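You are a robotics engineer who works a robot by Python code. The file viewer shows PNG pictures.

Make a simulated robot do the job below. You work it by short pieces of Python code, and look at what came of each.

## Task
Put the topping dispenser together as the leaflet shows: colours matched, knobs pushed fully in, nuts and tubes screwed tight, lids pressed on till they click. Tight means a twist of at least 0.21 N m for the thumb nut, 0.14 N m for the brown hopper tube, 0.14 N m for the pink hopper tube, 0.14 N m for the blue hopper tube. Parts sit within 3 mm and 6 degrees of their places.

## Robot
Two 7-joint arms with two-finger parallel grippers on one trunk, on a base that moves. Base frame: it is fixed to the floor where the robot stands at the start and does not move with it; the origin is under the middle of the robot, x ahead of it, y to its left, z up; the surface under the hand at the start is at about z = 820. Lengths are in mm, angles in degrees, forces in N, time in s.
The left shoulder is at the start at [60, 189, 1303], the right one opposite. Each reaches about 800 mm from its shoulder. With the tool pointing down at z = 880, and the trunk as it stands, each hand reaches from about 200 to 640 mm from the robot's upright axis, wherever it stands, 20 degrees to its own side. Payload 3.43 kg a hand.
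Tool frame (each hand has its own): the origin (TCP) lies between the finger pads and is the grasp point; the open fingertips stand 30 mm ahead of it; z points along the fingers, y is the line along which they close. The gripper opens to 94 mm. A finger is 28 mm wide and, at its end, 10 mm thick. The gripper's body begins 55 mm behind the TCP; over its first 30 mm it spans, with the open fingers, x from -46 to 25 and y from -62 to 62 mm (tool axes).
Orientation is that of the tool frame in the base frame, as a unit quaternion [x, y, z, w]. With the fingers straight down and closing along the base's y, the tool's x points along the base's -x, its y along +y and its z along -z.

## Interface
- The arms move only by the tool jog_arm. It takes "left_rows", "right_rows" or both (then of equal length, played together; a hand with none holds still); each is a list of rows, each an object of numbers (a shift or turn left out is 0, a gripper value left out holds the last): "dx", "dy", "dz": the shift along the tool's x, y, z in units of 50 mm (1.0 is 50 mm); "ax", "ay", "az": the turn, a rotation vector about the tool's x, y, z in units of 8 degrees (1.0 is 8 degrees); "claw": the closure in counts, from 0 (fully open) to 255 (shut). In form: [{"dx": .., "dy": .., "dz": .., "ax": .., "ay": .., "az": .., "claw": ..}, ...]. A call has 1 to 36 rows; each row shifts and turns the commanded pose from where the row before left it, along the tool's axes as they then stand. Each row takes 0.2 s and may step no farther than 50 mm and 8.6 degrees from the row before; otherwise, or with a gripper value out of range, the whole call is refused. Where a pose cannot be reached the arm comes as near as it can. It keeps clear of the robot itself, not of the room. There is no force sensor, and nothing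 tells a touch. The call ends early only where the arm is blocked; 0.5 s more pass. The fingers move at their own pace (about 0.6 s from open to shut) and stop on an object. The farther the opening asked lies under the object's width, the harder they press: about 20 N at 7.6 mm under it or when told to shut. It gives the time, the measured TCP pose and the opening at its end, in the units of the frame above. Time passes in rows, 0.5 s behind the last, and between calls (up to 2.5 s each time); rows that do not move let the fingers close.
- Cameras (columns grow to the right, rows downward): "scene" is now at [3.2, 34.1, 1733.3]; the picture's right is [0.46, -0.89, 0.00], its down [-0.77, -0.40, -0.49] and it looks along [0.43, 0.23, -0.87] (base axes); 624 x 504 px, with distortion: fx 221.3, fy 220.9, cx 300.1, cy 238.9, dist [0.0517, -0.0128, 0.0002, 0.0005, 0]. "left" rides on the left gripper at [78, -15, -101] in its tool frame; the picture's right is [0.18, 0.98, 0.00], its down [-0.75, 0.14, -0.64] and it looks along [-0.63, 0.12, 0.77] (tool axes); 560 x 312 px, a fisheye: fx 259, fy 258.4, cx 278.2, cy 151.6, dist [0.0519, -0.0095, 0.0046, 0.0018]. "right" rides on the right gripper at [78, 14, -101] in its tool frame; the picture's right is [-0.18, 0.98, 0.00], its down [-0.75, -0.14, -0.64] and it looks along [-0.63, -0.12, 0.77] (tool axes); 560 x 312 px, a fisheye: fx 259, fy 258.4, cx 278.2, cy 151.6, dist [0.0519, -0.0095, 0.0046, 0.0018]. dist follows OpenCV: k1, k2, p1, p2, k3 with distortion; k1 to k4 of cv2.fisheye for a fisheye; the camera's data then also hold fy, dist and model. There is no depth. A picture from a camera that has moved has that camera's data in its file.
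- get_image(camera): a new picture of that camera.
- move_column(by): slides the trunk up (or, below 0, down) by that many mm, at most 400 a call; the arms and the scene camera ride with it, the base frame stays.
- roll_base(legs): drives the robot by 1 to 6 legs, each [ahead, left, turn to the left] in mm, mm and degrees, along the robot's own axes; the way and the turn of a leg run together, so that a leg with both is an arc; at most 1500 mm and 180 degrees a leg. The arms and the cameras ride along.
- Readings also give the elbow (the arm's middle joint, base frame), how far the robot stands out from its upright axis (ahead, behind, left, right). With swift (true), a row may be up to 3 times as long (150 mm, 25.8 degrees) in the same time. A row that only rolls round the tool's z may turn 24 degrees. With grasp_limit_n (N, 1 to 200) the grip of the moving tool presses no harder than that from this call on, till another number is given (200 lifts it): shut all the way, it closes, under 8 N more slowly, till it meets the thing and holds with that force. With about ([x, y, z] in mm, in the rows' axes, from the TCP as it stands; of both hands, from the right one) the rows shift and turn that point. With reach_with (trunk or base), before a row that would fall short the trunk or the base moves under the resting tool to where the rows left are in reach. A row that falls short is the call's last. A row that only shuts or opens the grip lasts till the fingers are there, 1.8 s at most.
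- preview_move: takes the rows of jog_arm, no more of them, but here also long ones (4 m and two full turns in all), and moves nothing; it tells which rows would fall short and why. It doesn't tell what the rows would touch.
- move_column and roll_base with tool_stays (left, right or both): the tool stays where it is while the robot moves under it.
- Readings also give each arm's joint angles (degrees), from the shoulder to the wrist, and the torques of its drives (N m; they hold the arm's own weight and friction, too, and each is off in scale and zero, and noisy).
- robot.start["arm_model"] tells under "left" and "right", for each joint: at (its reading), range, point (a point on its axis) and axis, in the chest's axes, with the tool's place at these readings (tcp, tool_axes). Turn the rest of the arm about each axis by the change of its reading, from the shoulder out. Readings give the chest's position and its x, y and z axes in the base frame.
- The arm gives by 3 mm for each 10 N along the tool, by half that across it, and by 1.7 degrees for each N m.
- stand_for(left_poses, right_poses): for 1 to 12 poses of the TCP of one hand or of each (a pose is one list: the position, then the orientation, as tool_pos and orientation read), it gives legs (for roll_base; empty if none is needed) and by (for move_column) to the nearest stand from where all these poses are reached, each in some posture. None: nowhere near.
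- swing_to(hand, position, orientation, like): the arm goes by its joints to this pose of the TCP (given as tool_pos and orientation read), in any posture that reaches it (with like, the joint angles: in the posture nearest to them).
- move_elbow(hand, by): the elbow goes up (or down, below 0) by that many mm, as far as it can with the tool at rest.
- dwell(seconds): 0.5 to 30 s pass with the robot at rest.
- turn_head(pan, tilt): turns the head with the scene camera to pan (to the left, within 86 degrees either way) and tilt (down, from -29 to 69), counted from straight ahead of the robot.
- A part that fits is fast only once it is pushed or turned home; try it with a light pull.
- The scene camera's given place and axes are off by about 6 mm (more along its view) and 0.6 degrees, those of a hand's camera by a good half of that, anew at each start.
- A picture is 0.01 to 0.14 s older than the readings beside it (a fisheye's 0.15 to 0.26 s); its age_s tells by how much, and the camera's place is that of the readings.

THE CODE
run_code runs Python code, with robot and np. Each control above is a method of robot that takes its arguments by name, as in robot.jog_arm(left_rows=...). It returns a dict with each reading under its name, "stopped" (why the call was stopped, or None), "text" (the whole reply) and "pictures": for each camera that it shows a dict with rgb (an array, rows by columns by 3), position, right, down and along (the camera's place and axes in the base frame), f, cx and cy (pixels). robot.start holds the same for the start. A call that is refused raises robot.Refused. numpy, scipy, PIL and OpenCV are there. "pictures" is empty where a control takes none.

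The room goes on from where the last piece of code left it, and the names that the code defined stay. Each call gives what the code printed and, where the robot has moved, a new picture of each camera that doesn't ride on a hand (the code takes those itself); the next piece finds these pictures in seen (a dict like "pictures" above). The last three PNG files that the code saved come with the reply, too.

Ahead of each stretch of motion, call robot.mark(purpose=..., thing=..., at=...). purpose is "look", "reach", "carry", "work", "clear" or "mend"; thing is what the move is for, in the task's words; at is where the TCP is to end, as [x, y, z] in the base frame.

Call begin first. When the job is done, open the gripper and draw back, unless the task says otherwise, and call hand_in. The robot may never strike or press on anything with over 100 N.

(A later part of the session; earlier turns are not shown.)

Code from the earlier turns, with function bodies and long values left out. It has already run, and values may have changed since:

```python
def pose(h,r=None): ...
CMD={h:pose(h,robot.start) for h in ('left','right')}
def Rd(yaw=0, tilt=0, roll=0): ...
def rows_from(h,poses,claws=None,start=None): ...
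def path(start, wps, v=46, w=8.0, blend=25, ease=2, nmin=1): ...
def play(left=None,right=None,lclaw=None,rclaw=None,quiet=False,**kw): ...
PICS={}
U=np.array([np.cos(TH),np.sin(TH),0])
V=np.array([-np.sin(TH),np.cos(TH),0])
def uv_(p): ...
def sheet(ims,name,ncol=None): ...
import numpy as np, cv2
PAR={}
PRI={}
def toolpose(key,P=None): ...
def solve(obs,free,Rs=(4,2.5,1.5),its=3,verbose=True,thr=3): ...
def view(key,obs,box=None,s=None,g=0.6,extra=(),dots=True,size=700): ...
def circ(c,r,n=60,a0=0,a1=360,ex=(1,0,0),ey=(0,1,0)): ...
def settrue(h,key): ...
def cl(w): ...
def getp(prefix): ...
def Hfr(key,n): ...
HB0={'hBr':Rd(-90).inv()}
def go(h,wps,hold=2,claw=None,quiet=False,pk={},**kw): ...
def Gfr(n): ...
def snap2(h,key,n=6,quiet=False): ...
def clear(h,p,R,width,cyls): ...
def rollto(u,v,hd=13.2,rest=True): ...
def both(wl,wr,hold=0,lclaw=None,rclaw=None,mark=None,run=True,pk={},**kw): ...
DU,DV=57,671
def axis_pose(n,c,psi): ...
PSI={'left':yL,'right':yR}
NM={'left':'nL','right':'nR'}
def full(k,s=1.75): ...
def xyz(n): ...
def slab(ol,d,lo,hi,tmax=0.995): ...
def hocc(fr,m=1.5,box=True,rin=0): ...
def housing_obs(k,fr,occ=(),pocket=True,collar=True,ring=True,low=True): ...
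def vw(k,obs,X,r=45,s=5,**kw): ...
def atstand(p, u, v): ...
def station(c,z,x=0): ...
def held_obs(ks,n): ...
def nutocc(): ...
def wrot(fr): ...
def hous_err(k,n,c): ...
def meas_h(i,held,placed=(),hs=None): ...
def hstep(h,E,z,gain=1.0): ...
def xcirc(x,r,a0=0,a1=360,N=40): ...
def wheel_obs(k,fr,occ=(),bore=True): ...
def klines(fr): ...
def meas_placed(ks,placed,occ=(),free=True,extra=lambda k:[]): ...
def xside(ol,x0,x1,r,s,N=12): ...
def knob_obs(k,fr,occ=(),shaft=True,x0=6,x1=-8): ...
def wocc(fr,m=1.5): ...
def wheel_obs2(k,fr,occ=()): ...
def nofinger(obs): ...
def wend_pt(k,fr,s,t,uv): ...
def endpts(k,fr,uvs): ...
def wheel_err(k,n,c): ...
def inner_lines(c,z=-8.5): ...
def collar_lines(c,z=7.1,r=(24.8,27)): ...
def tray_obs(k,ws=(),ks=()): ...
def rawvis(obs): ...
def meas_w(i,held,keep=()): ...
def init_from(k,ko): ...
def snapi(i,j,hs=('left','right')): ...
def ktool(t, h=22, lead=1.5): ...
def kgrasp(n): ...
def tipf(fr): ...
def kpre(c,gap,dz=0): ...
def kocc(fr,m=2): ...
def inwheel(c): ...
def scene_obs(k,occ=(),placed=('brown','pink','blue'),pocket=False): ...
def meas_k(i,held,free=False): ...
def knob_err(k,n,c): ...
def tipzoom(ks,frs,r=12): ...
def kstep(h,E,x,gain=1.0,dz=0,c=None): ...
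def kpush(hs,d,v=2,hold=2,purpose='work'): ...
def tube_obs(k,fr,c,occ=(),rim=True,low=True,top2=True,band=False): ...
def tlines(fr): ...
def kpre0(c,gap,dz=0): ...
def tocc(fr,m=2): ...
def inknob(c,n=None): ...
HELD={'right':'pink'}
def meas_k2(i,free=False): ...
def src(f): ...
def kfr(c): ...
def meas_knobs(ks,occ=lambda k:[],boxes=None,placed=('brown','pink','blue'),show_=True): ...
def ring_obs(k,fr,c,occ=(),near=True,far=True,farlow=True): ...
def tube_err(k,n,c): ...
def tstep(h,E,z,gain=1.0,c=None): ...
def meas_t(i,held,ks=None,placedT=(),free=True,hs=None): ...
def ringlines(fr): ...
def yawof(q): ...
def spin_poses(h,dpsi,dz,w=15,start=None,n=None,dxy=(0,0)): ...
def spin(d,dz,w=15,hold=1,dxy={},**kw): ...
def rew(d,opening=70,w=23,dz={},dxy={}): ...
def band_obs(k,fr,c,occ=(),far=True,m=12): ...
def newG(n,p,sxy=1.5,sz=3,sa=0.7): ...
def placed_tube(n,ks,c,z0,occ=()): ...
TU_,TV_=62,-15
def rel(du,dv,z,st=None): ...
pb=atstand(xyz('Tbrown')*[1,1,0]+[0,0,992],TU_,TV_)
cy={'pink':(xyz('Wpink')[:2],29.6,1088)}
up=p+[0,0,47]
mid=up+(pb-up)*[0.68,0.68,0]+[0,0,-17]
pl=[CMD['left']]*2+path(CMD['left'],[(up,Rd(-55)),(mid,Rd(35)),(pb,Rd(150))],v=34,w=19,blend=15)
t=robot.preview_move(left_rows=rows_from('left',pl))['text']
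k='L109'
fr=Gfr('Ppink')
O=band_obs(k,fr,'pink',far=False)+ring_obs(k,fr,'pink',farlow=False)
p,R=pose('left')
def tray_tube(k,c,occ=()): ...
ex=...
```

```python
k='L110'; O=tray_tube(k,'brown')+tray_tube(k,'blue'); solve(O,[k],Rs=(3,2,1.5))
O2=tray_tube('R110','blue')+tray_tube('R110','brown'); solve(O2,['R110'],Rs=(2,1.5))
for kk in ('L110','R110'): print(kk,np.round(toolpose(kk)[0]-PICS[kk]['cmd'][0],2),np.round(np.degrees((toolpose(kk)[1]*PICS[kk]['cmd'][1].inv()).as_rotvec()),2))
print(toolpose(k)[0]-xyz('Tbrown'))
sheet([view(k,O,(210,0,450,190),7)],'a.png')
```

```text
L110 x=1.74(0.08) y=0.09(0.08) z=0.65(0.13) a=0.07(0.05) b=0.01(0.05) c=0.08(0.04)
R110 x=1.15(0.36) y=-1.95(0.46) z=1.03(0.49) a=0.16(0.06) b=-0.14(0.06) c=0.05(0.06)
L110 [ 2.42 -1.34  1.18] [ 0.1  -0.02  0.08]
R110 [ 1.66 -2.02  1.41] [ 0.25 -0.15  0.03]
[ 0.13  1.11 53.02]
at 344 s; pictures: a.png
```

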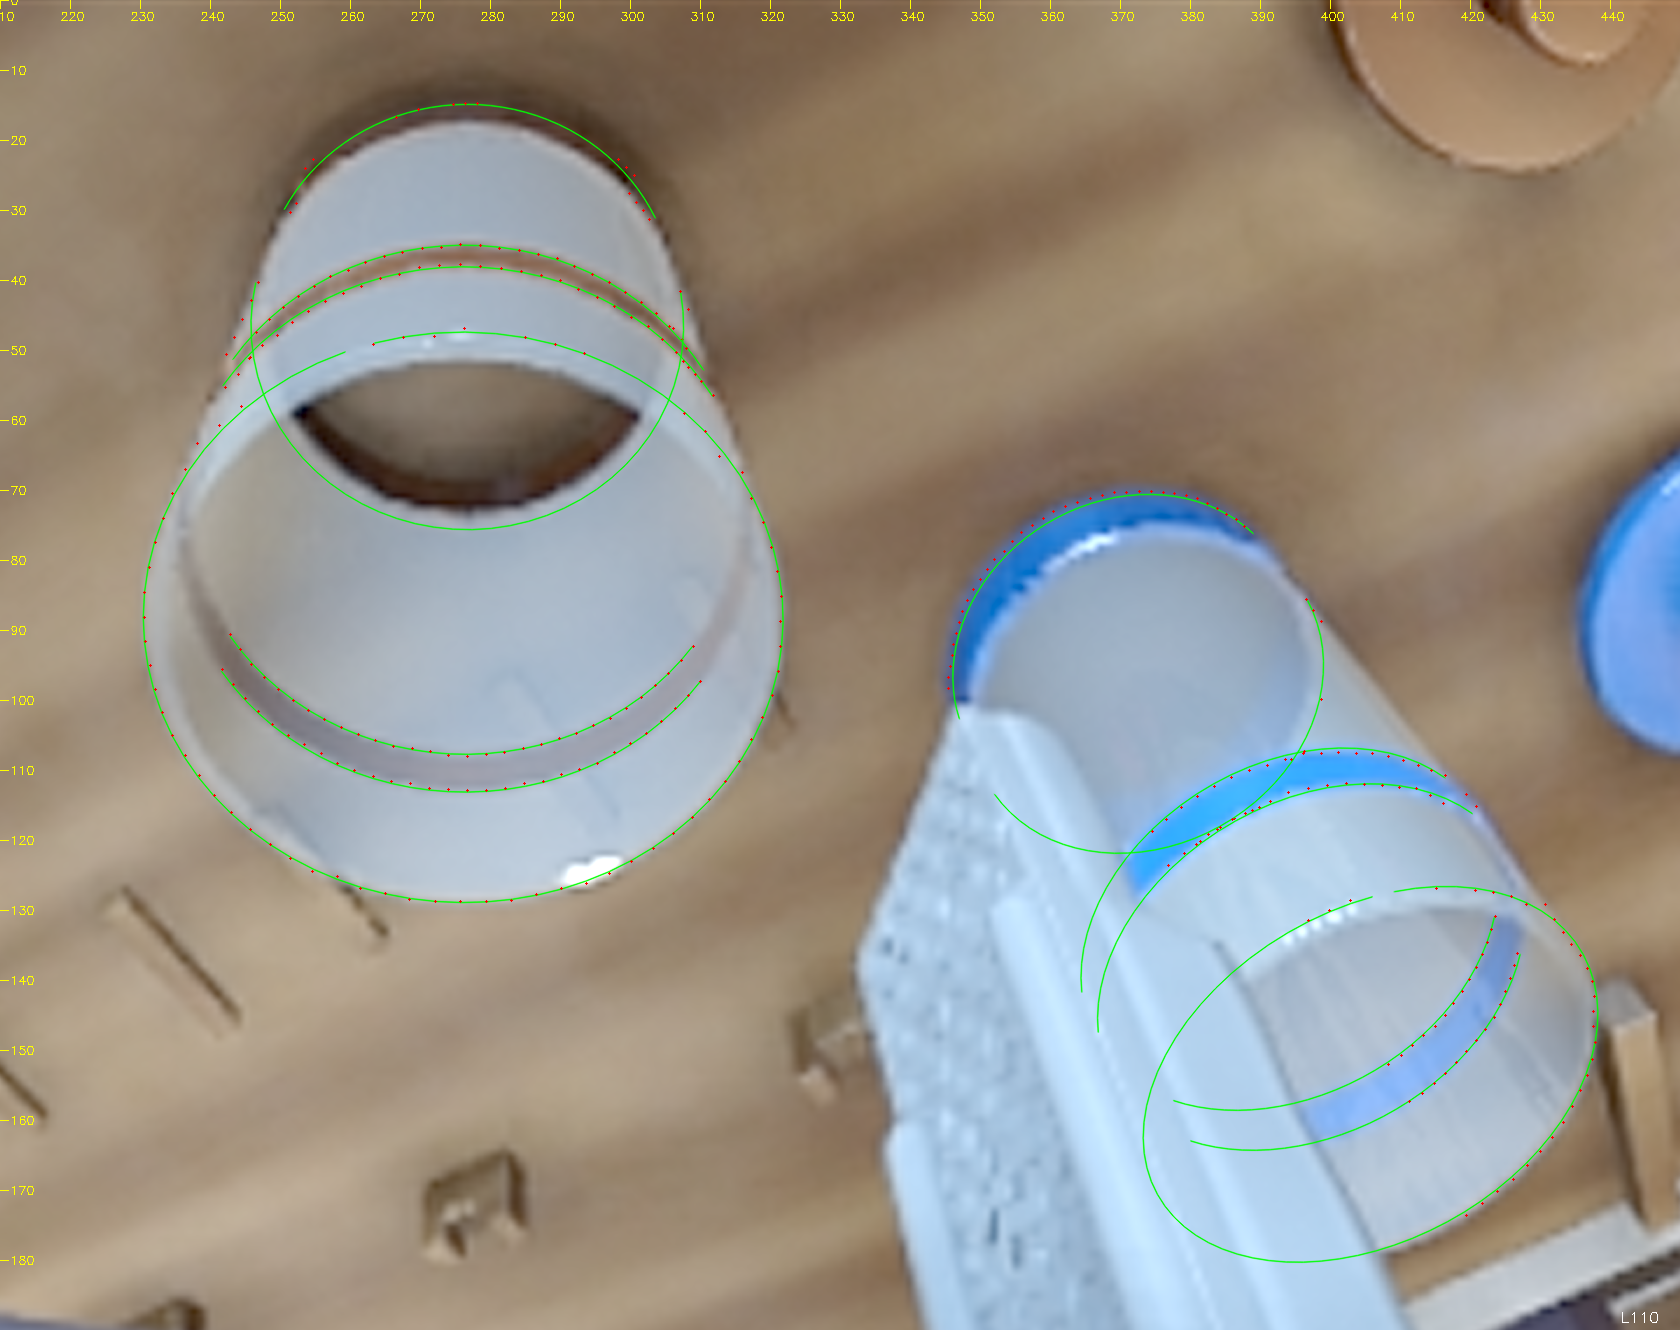

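```python
settrue('left','L110'); settrue('right','R110')
g=xyz('Tbrown')+[0,0.8,8]
robot.mark(purpose='reach',thing='brown hopper tube',at=[float(x) for x in g])
pl=path(CMD['left'],[(g,Rd(150))],v=22,ease=1)
r=play(left=pl+[pl[-1]]*2,lclaw=[None]*len(pl)+[None,255])
snap2('left','L111'); snap2('right','R111')
def newH(n,z=8):
    HB0[n]=Rd(0).inv()
    for a,v,s in (('x',0,3),('y',0,1),('z',z,2),('a',0,0.7),('b',0,1.0),('c',0,0.01)): PAR[n+'.'+a]=float(v); PRI[n+'.'+a]=(float(v),s)
def held_tube(k,n,c,extra=[],Rs=(4,2.5,1.5)):
    fr=Hfr(k,n); O=tube_obs(k,fr,c,low=False,top2=False)[:1]+band_obs(k,fr,c)+ring_obs(k,fr,c,farlow=False,far=False)
    for o in O: o.R=None
    solve(O[:1]+O[2:3]+O[4:5],[n],Rs=Rs[:2],verbose=False)
    solve(O+extra,[n],Rs=(2,1.5),verbose=False); print(n,getp(n)); return O
newH('tb'); O=held_tube('L111','tb','brown')
sheet([view('L111',O,(180,0,380,190),6)],'a.png')
```

```text
settrue left [ 2.42 -1.34  1.18] [ 0.1  -0.02  0.08]
settrue right [ 1.66 -2.02  1.41] [ 0.25 -0.15  0.03]
t 345.8 stopped None base [59.3, 3.9, 12.9] chest [64.0, 2.5, 1257.0]
left [601.4 188.9 946.9] err [-1.7  0.1 -1.5] rot [ 0.06  0.22 -0.13] w 56.9 q [-14.4, 66.0, 11.8, 57.7, 0.0, 44.6, 151.2] tq [-0.07, -15.99, -10.14, -4.82, 0.07, 0.02, 0.07]
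L111 tool-cmd [-1.7  0.1 -1.5] camtcp-cmd [-0.9 -2.4 -0. ]
R111 tool-cmd [-1.7  2.  -1.4] camtcp-cmd [-0.6  1.8 -0.7]
tb x=0.64 y=0.11 z=7.66 a=-0.01 b=0.09 c=-0.00
at 346 s; pictures: scene, a.png
```

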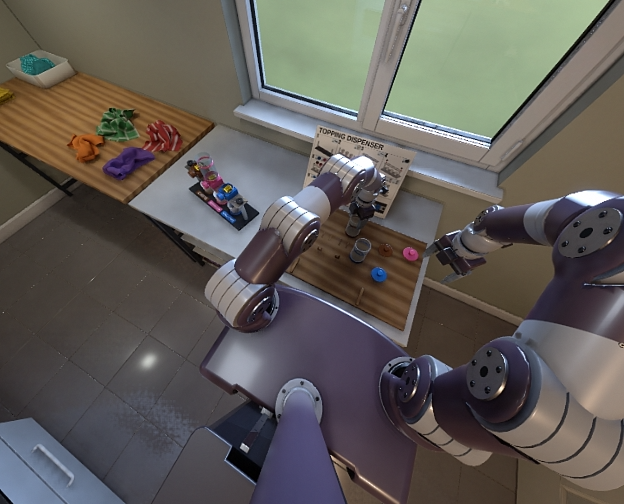

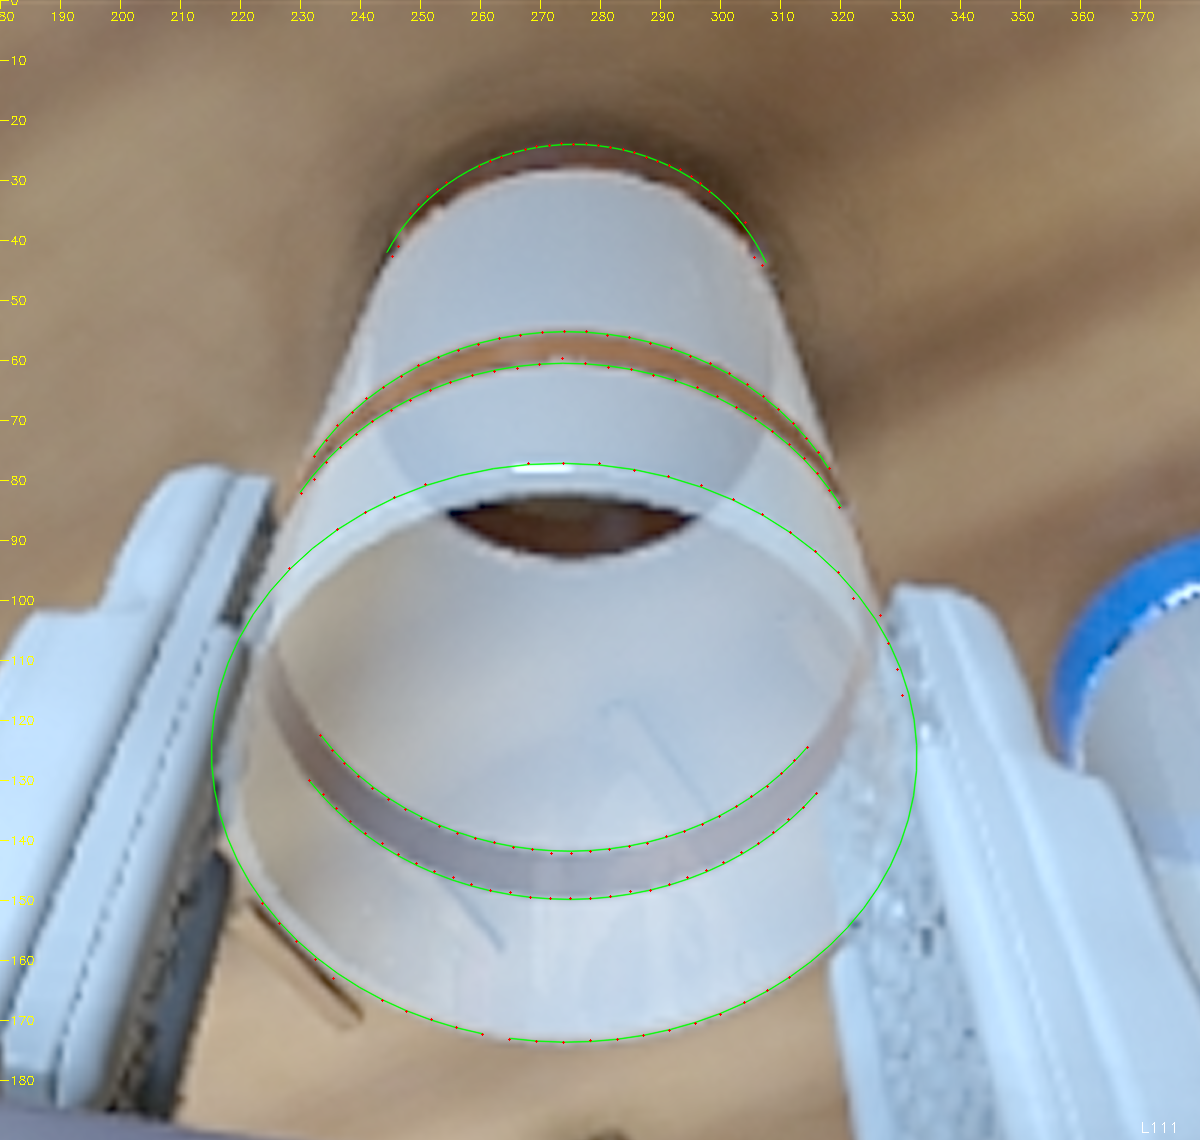

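```python
p,R=CMD['left']; cl_=rel(350,138,1120)
pl=path(CMD['left'],[(p+[0,0,35],R),(cl_,Rd(150))],v=40,blend=20)
hb=xyz('Tblue')*[1,1,0]+[0,0,990]
pr=path(CMD['right'],[(hb+[0,-30,22],Rd(150)),(hb,Rd(150))],v=40,blend=20)
pr=[CMD['right']]*max(0,len(pl)+2-len(pr))+pr; pl=pl+[pl[-1]]*(len(pr)-len(pl))
print([round(np.linalg.norm((a[0]-b[0])[:2])) for a,b in zip(pl,pr)])
pl+=[pl[-1]]*2; pr+=[pr[-1]]*2
t=robot.preview_move(left_rows=rows_from('left',pl),right_rows=rows_from('right',pr))['text']; print(t)
if 'every row' in t:
    robot.mark(purpose='reach',thing='blue hopper tube',at=[float(x) for x in hb])
    r=play(left=pl,right=pr)
    snap2('left','L112'); snap2('right','R112'); init_from('R112','R110')
    k='R112'; O=tray_tube(k,'blue'); solve(O,[k],Rs=(3,2,1.5))
    print(np.round(toolpose(k)[0]-PICS[k]['cmd'][0],2),toolpose(k)[0]-xyz('Tblue'))
    sheet([view(k,O,(0,0,560,220),3.3)],'a.png')
```

```text
[314, 313, 309, 298, 280, 256, 237, 225, 214, 199, 186, 180]
every row is in reach
t 349.5 stopped None base [59.3, 3.9, 12.9] chest [63.5, 4.0, 1257.4]
left [ 371.8  218.  1119.8] err [-1.4  1.2 -0.2] rot [ 0.06  0.22 -0.13] w 56.9 q [-10.0, 4.2, 25.7, 118.3, 0.0, 32.0, 146.8] tq [0.3, -7.09, -7.48, -4.02, 0.11, -0.11, 0.06]
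right [512.1 105.9 988.5] err [-2.1  1.8 -1.5] rot [-0.19  0.17  0.09] w 75.7 q [-24.9, 39.2, 32.2, 74.4, -0.1, 34.4, -111.9] tq [-2.03, -9.72, -8.86, -5.62, 0.15, 0.21, 0.05]
L112 tool-cmd [-1.4  1.2 -0.2] camtcp-cmd [-1.2 -2.  -1. ]
R112 tool-cmd [-2.1  1.8 -1.5] camtcp-cmd [-0.9  2.5 -2.2]
R112 x=2.41(0.14) y=-1.41(0.14) z=3.12(0.22) a=-0.01(0.06) b=-0.08(0.06) c=0.00(0.07)
[0.92 0.75 1.29] [ 0.92  0.75 51.78]
at 349 s; pictures: scene, a.png
```

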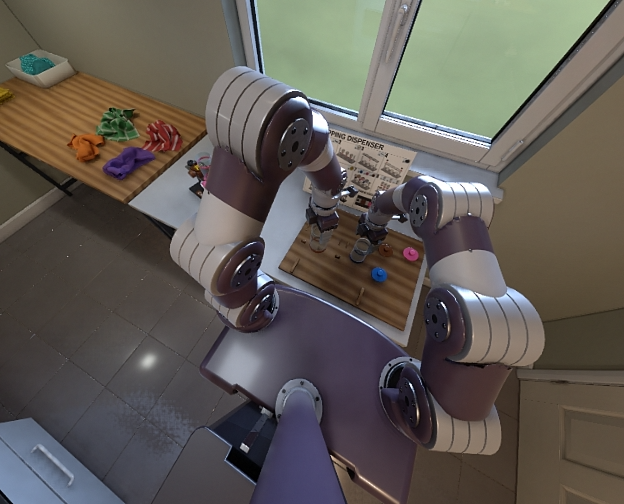

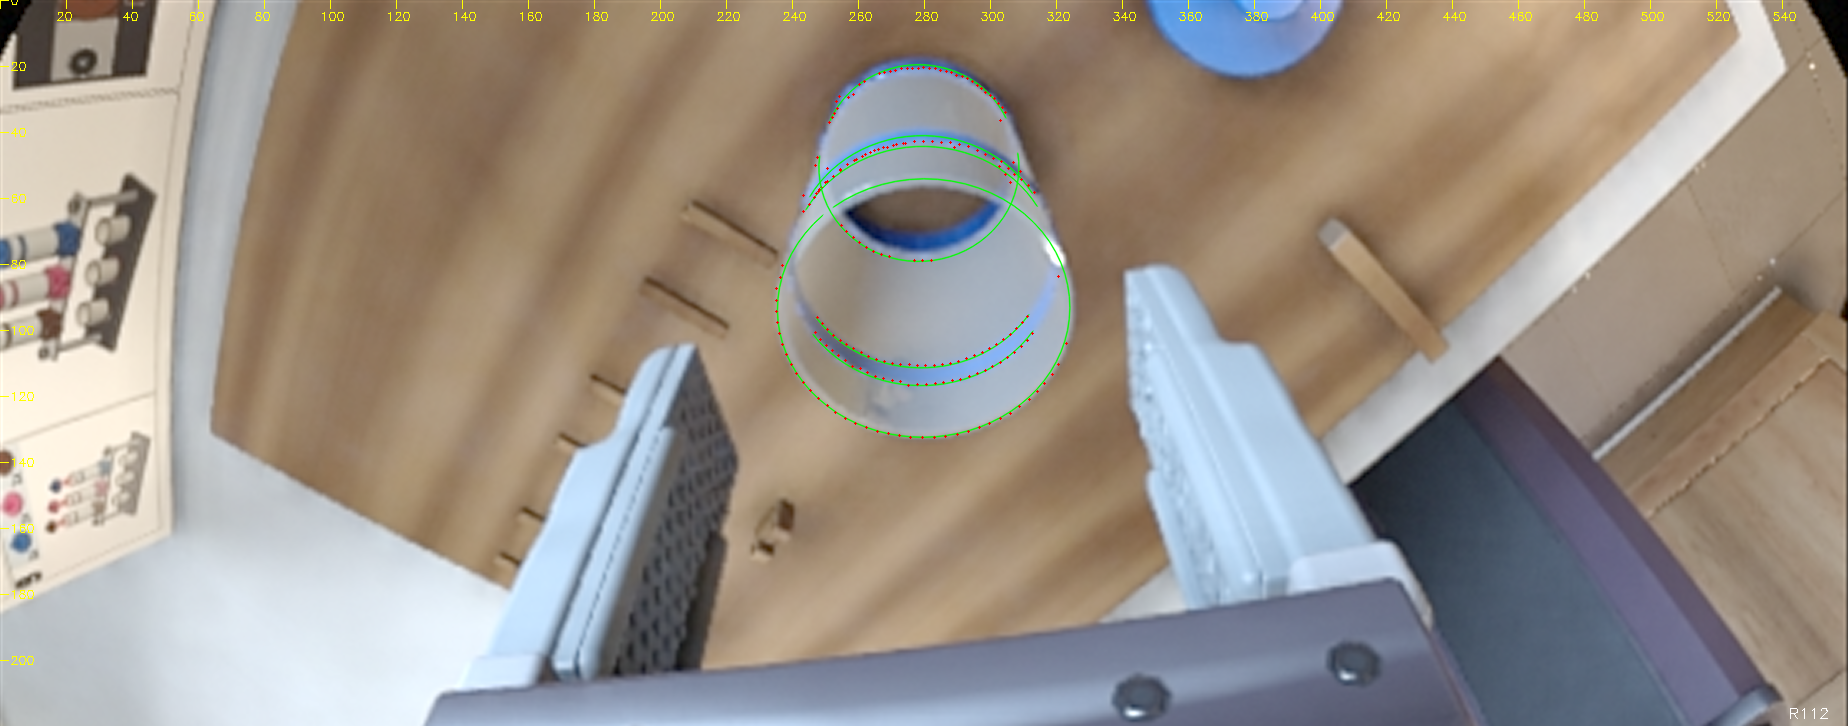

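```python
def init_true(k,off=(0,0,0)):
    d=PICS[k]['cmd'][0]+np.array(off)-toolpose(k)[0]
    for a,v in zip('xyz',d): PAR[k+'.'+a]+=v
k='R112'; init_true(k,(-0.5,1,0)); O=tray_tube(k,'blue'); solve(O,[k],Rs=(1.5,1.5))
print(np.round(toolpose(k)[0]-PICS[k]['cmd'][0],2),toolpose(k)[0]-xyz('Tblue'))
sheet([view(k,O,(200,0,360,150),7)],'a.png')
```

```text
R112 x=1.12(0.10) y=-0.04(0.09) z=0.33(0.16) a=0.02(0.05) b=0.05(0.05) c=0.00(0.07)
[-0.37  2.13 -1.5 ] [-0.37  2.13 48.99]
at 349 s; pictures: a.png
```

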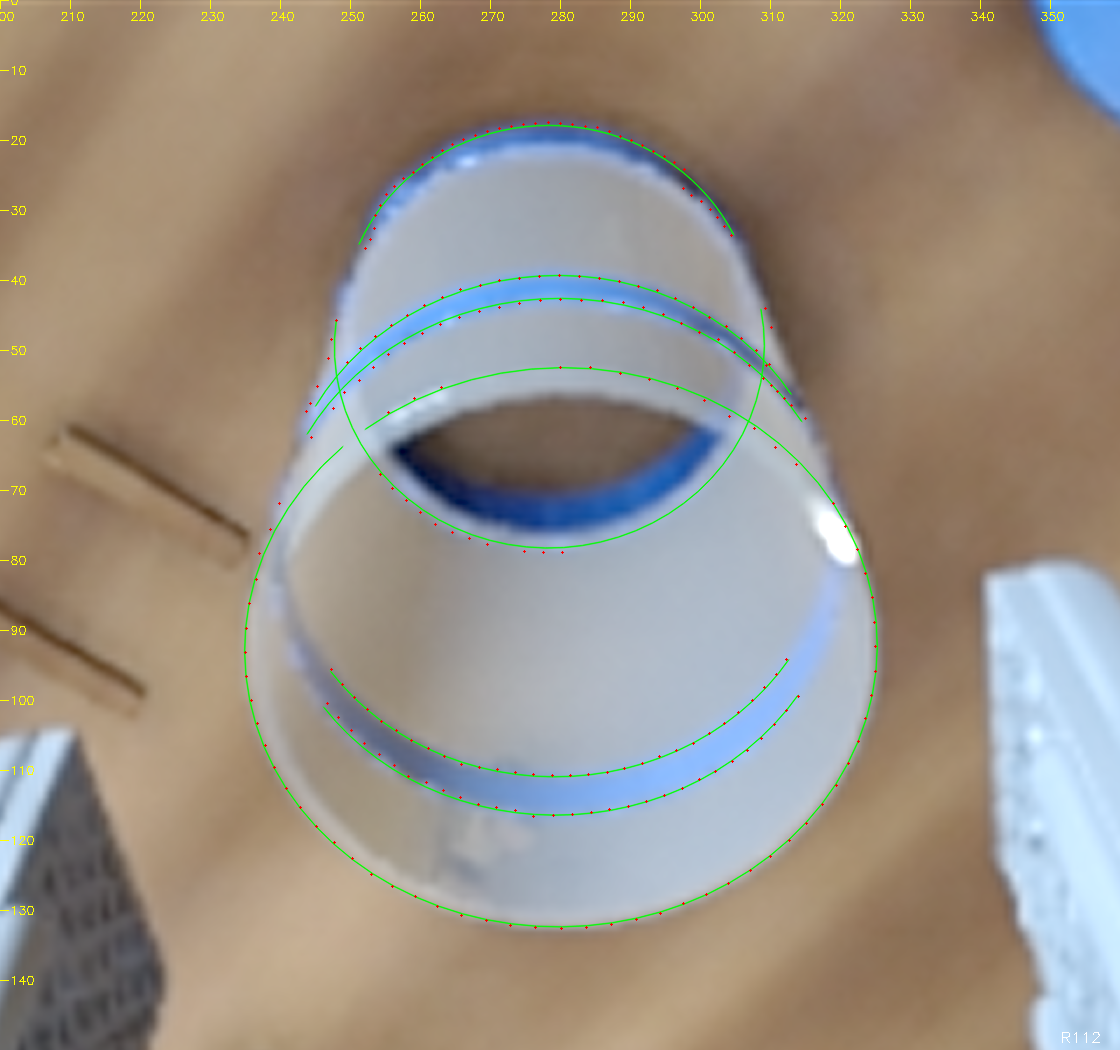

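```python
settrue('right','R112')
g=xyz('Tblue')+[0,0,8.3]
robot.mark(purpose='reach',thing='blue hopper tube',at=[float(x) for x in g])
pr=path(CMD['right'],[(g,Rd(150))],v=22,ease=1)
r=play(right=pr+[pr[-1]]*2,rclaw=[None]*len(pr)+[None,255])
if 55<r['right_gripper_width']<59:
    cr_=rel(420,-112,1120)
    robot.mark(purpose='carry',thing='blue hopper tube',at=[float(x) for x in cr_])
    r=go('right',[(g+[0,0,35],Rd(150)),(cr_,Rd(150))],v=42,blend=20,hold=0)
snap2('left','L113'); snap2('right','R113')
newH('tu'); O=held_tube('R113','tu','blue'); O2=held_tube('L113','tb','brown',Rs=(1.5,1.5))
sheet([view('L113',O2,(180,0,380,190),4.5),view('R113',O,(180,0,380,190),4.5)],'a.png')
```

```text
settrue right [-0.37  2.13 -1.5 ] [-0.11  0.2   0.08]
t 351.3 stopped None base [59.3, 3.9, 12.9] chest [63.6, 4.1, 1257.4]
right [513.7 104.9 947. ] err [-0.5  0.8 -0.8] rot [-0.   0.   0.2] w 57.8 q [-24.7, 44.7, 33.4, 71.6, -0.1, 30.2, -112.2] tq [-2.12, -9.96, -8.54, -5.23, 0.16, 0.33, 0.02]
t 353.4 stopped None base [59.3, 3.9, 12.9] chest [63.4, 3.5, 1257.4]
right [ 496.8  -10.7 1119.2] err [-1.3 -1.7 -0.8] rot [-0.  -0.   0.2] w 57.8 q [-12.1, 10.9, 32.0, 95.9, 0.0, 41.2, -124.8] tq [-2.42, -7.05, -8.36, -5.94, 0.11, 0.09, 0.09]
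L113 tool-cmd [-1.4  1.2 -0.1] camtcp-cmd [-1.1 -2.  -1. ]
R113 tool-cmd [-1.3 -1.7 -0.8] camtcp-cmd [ 0.1 -0.7 -0.3]
tu x=-0.44 y=-0.31 z=7.93 a=-0.24 b=0.09 c=0.00
tb x=0.60 y=0.08 z=7.69 a=-0.19 b=0.14 c=-0.00
at 353 s; pictures: scene, a.png
```

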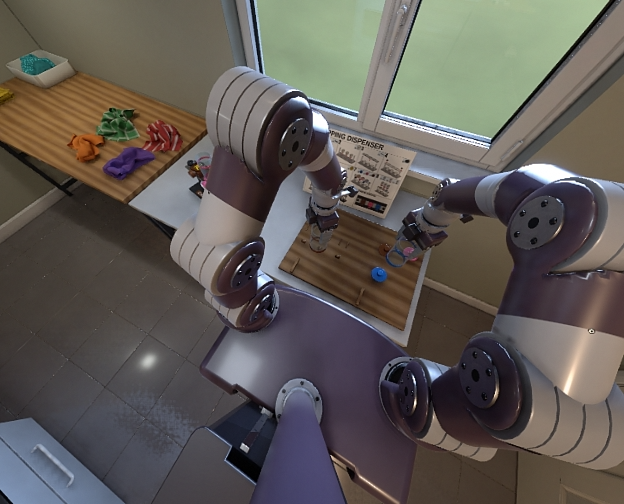

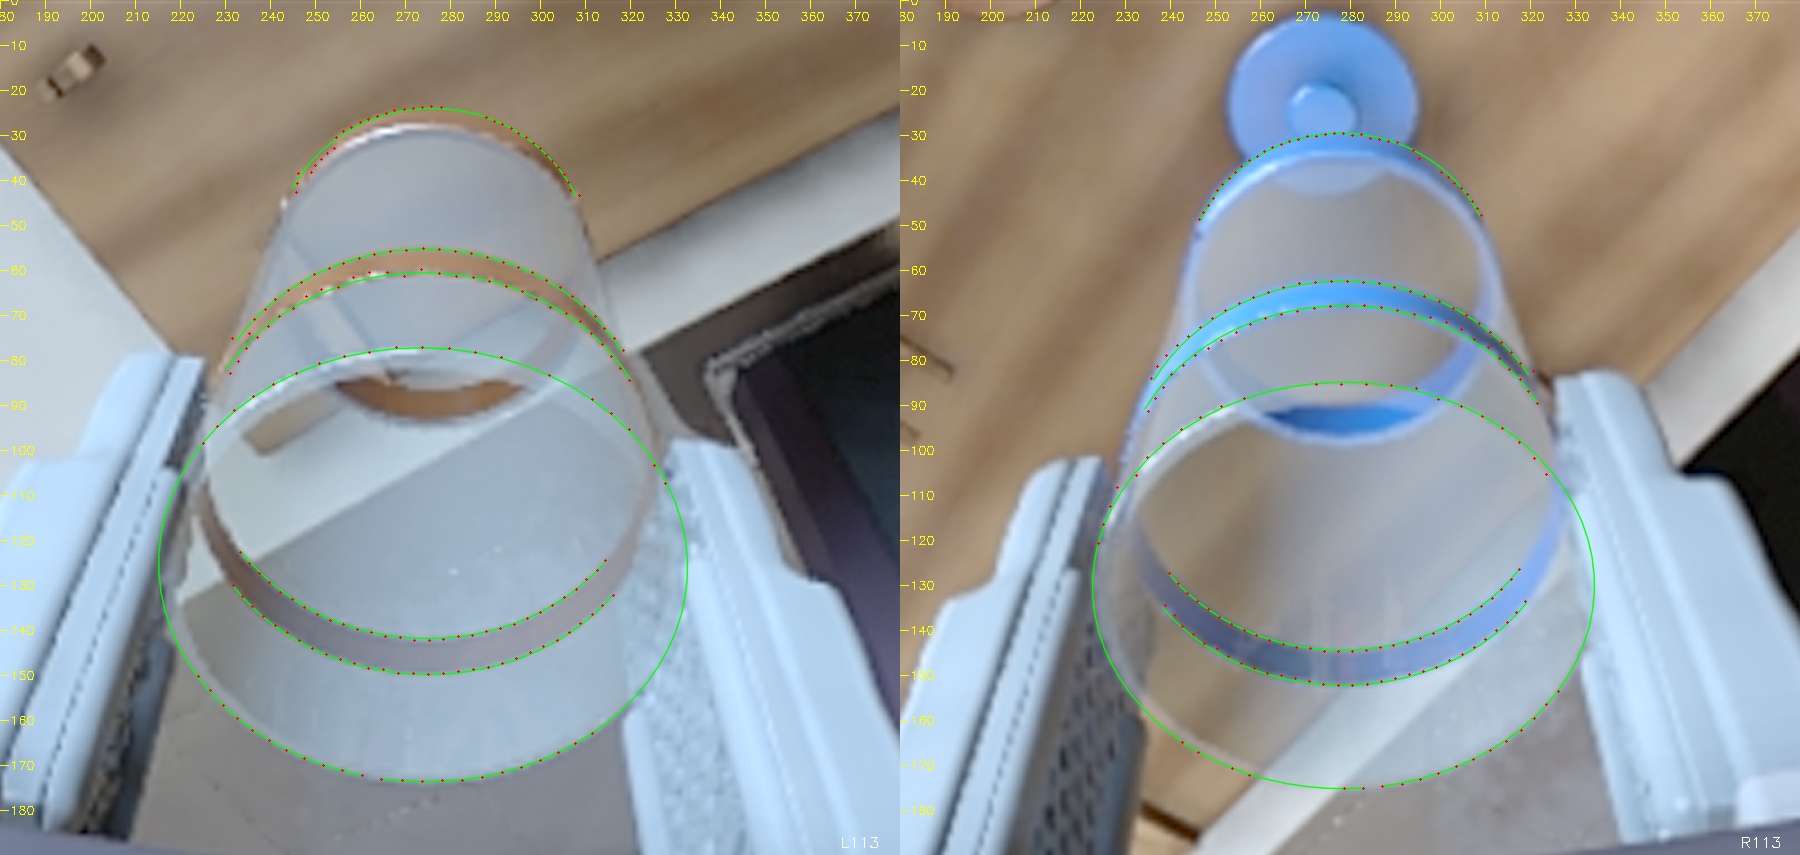

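```python
print(uv_(pose('left')[0]),uv_(pose('right')[0]),uv_(xyz('Wpink')))
robot.mark(purpose='carry',thing='brown and blue hopper tubes',at=[float(x) for x in (407*U+809*V)[:2]]+[1120.])
r=rollto(DU,DV)
snap2('left','L114'); snap2('right','R114')
HELD.update(left='brown',right='blue'); NM.update(left='tb',right='tu')
held={'left':('tb','brown'),'right':('tu','blue')}
E=meas_t(114,held,placedT=['pink'],free=False)
sheet([view(k,PICS[k]['obs'],(0,0,560,230),3.3) for k in ('L114','R114')],'a.png',1)
```

```text
[412. 127.] [ 481. -124.] [511. 669.]
at [ 60. -11.] heading 13.13
t 357.8 stopped None base [-95.2, 662.6, 13.5] chest [-94.5, 664.7, 1257.9]
left [ 211.9  879.4 1119.1] err [0. 0. 0.] rot [0. 0. 0.] w 56.9 q [-9.9, 4.1, 25.7, 118.3, 0.0, 32.0, 146.7] tq [-0.06, -7.07, -7.51, -4.1, -0.03, -0.1, 0.13]
right [ 338.1  651.9 1120.6] err [0. 0. 0.] rot [0. 0. 0.] w 57.8 q [-12.1, 10.8, 32.0, 95.9, 0.0, 41.1, -124.8] tq [-1.85, -6.68, -8.28, -6.42, 0.24, 0.22, -0.02]
at [ 58. 668.] heading 13.3
L114 tool-cmd [0. 0. 0.] camtcp-cmd [ 1.6 -1.1 -0. ]
R114 tool-cmd [0. 0. 0.] camtcp-cmd [ 0.9  0.2 -0.7]
brown off hole [-0.05  0.19 27.99] yaw -0.03
pink off hole [-0.24 -0.07 27.89] yaw -4.09
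blue off hole [ 1.04  0.13 28.22] yaw 0.04
L114 true-cmd [ 0.8  -0.54 -0.01]
R114 true-cmd [ 0.89  1.5  -0.65]
L114 brown bottom-boxtop [-132.71   13.53   26.62] top [-132.35   13.96  135.09] rot [-0.23  0.19  0.  ]
R114 blue bottom-boxtop [ -6.24 -19.53  26.89] top [ -6.21 -19.12 135.36] rot [-0.22  0.02  0.  ]
at 358 s; pictures: scene, a.png
```

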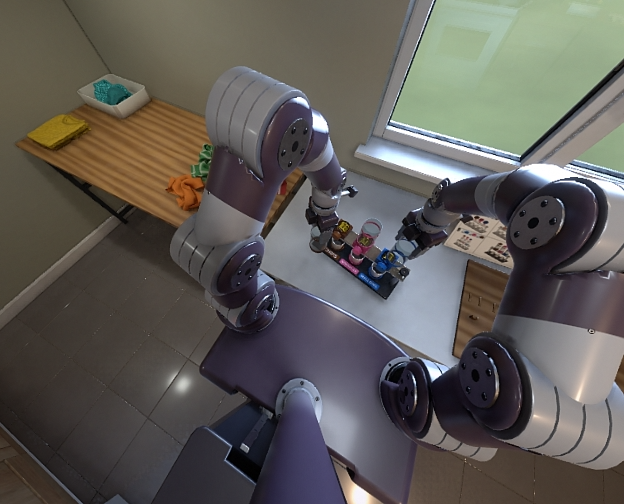

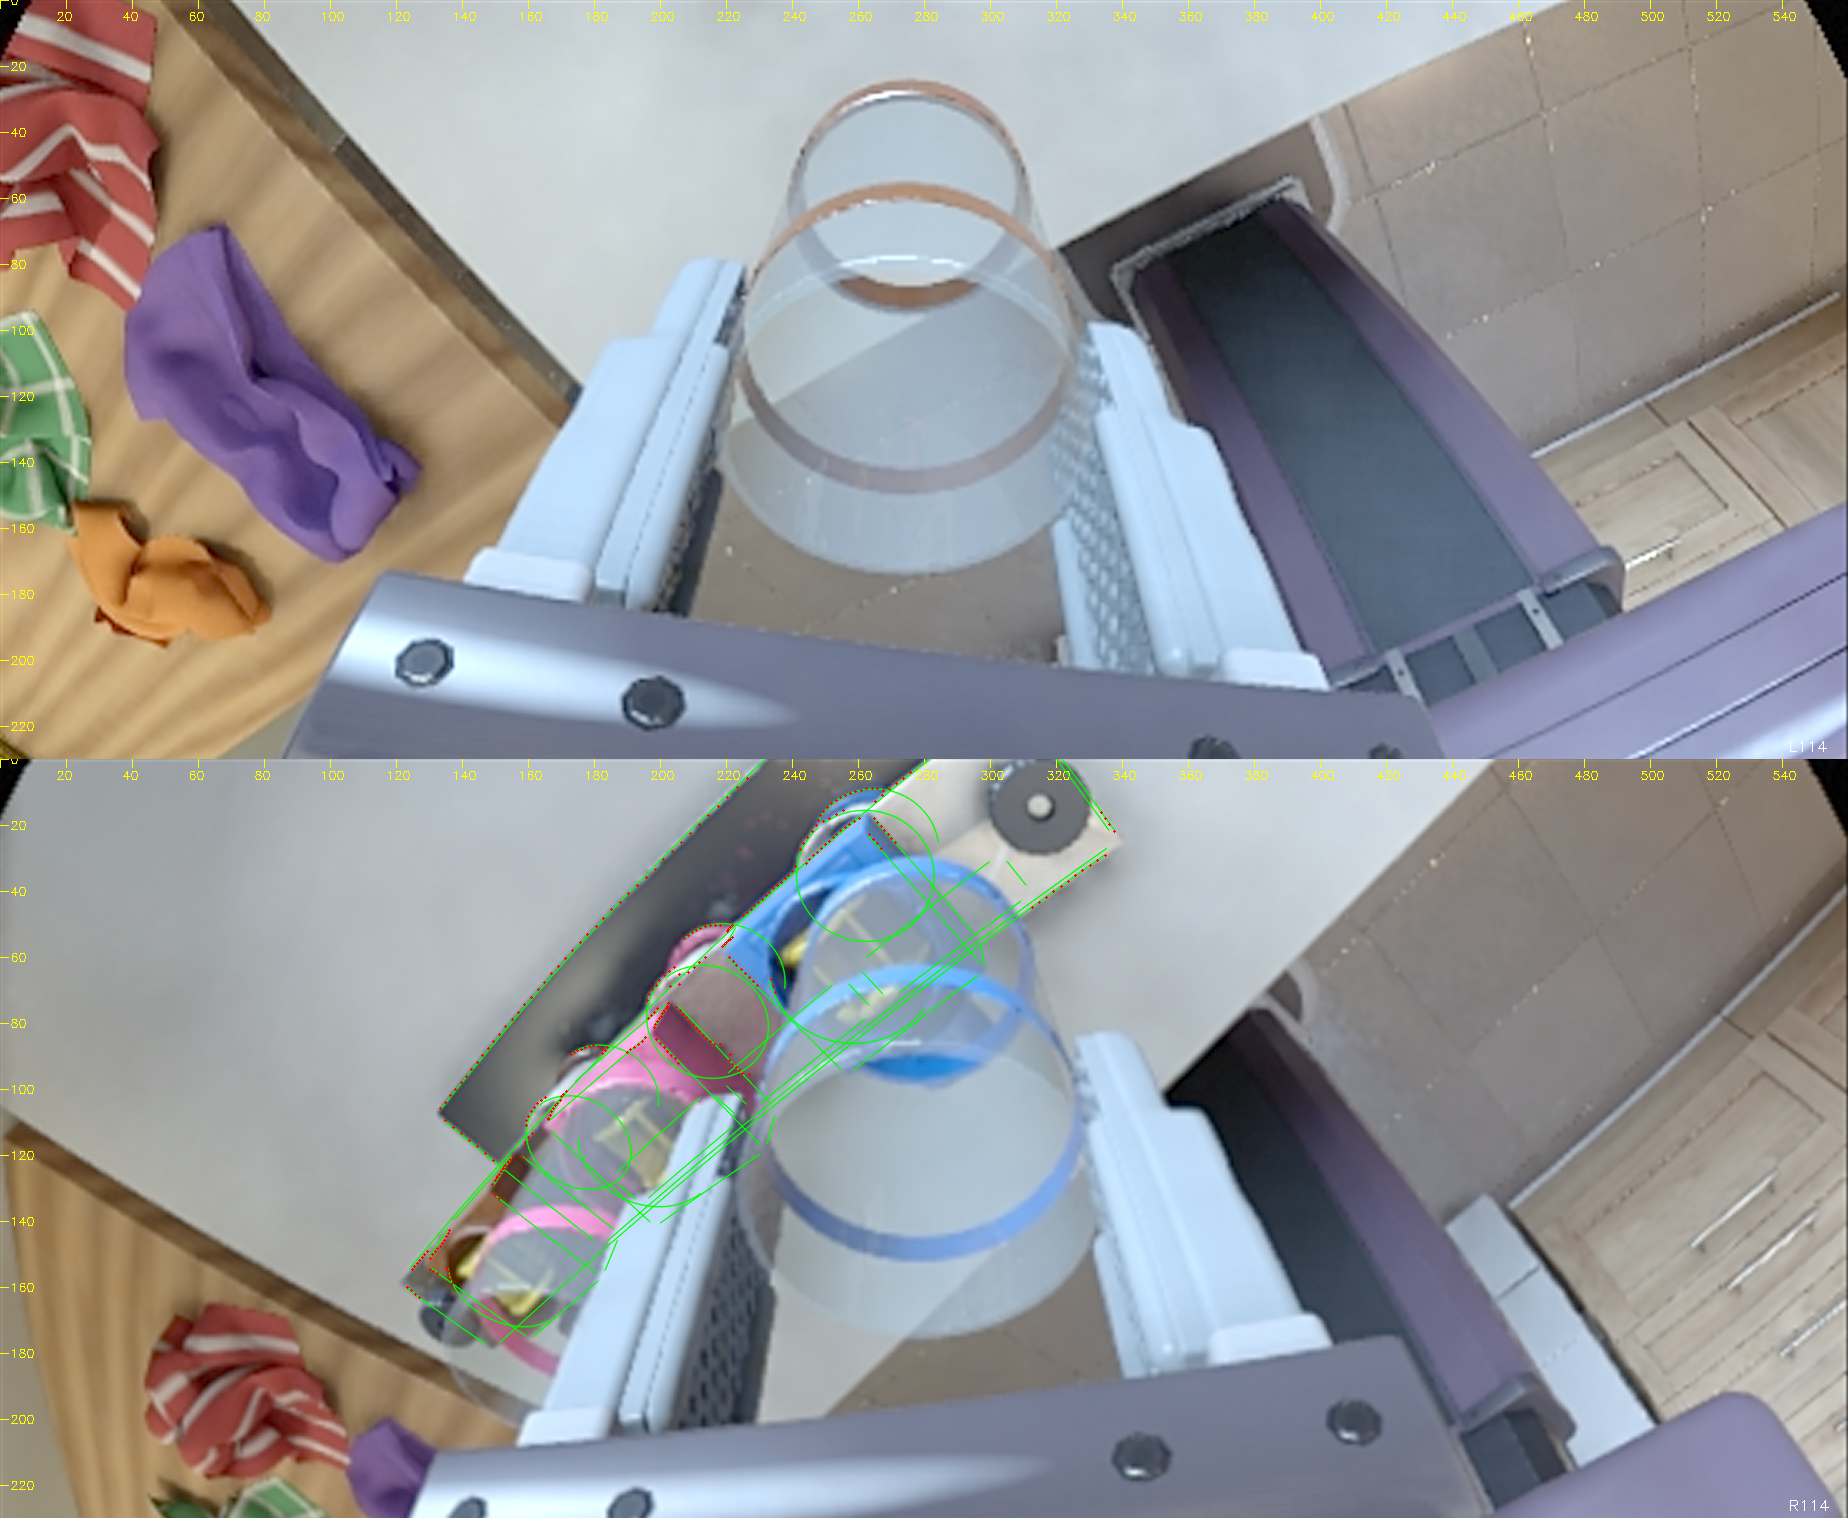

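```python
tg={h:axis_pose(NM[h],np.r_[xyz('W'+HELD[h])[:2]-[0.9,1.2],976.3+108.5+13],150) for h in HELD}
wl=[(tg['left'][0]+[-18,2,8],tg['left'][1]),tg['left']]; wr=[(tg['right'][0]+[-1,-4,8],tg['right'][1]),tg['right']]
cy={'pink':(xyz('Ppink')[:2],29.6,1088)}
for h in HELD: print(h,[min(clear(h,*axis_pose(NM[h],np.r_[xyz('W'+HELD[h])[:2],1085],ps),w,cy)['pink'] for ps in range(-180,180,6)) for w in (57,68)])
ok=both(wl,wr,hold=2,mark=('carry','brown and blue hopper tubes',tg['left'][0]),v=32)
PSI.update(left=150,right=150)
snap2('left','L115',quiet=True); snap2('right','R115',quiet=True); init_true('L115',(0.9,1.0,0)); init_true('R115',(0.9,1.2,-0.4))
E=meas_t(115,held,placedT=['pink'])
ex=ringlines(Hfr('L115','tb'))+ringlines(Hfr('R115','tu'))
sheet([view('L115',PICS['L115']['obs'],(180,0,540,150),5,extra=ex),view('R115',PICS['R115']['obs'],(60,0,420,190),5,extra=ex)],'a.png',1)
```

```text
right [17.2, 12.0]
left [18.3, 13.1]
9 every row is in reach
t 359.7 stopped None base [-95.2, 662.6, 13.5] chest [-94.0, 664.9, 1257.9]
left [ 344.4  864.1 1105.6] err [0.4 1.3 0.1] rot [ 0.13 -0.01  0.34] w 56.9 q [-13.3, 27.5, 18.7, 90.1, -0.4, 43.6, 150.4] tq [-0.39, -12.23, -9.03, -4.76, -0.05, -0.16, 0.08]
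right [ 345.3  672.7 1105.4] err [ 0.6  1.3 -0.3] rot [ 0.02 -0.27 -0.16] w 57.8 q [-14.3, 14.4, 32.2, 93.1, 0.1, 39.8, -122.2] tq [-2.06, -7.36, -8.83, -6.56, 0.17, 0.15, 0.0]
brown off hole [ 0.62  0.4  28.03] yaw -1.23
pink off hole [-0.22 -0.25 28.13] yaw -3.08
blue off hole [ 1.38 -0.08 27.8 ] yaw -0.49
L115 true-cmd [ 0.52  0.34 -0.28]
R115 true-cmd [ 1.25  0.69 -0.57]
L115 brown bottom-boxtop [-1.03 -1.07 12.68] top [ -0.91  -1.09 121.16] rot [0.01 0.06 0.  ]
R115 blue bottom-boxtop [ 0.77 -0.09 12.5 ] top [  0.18  -0.3  120.97] rot [ 0.11 -0.31  0.  ]
at 360 s; pictures: scene, a.png
```

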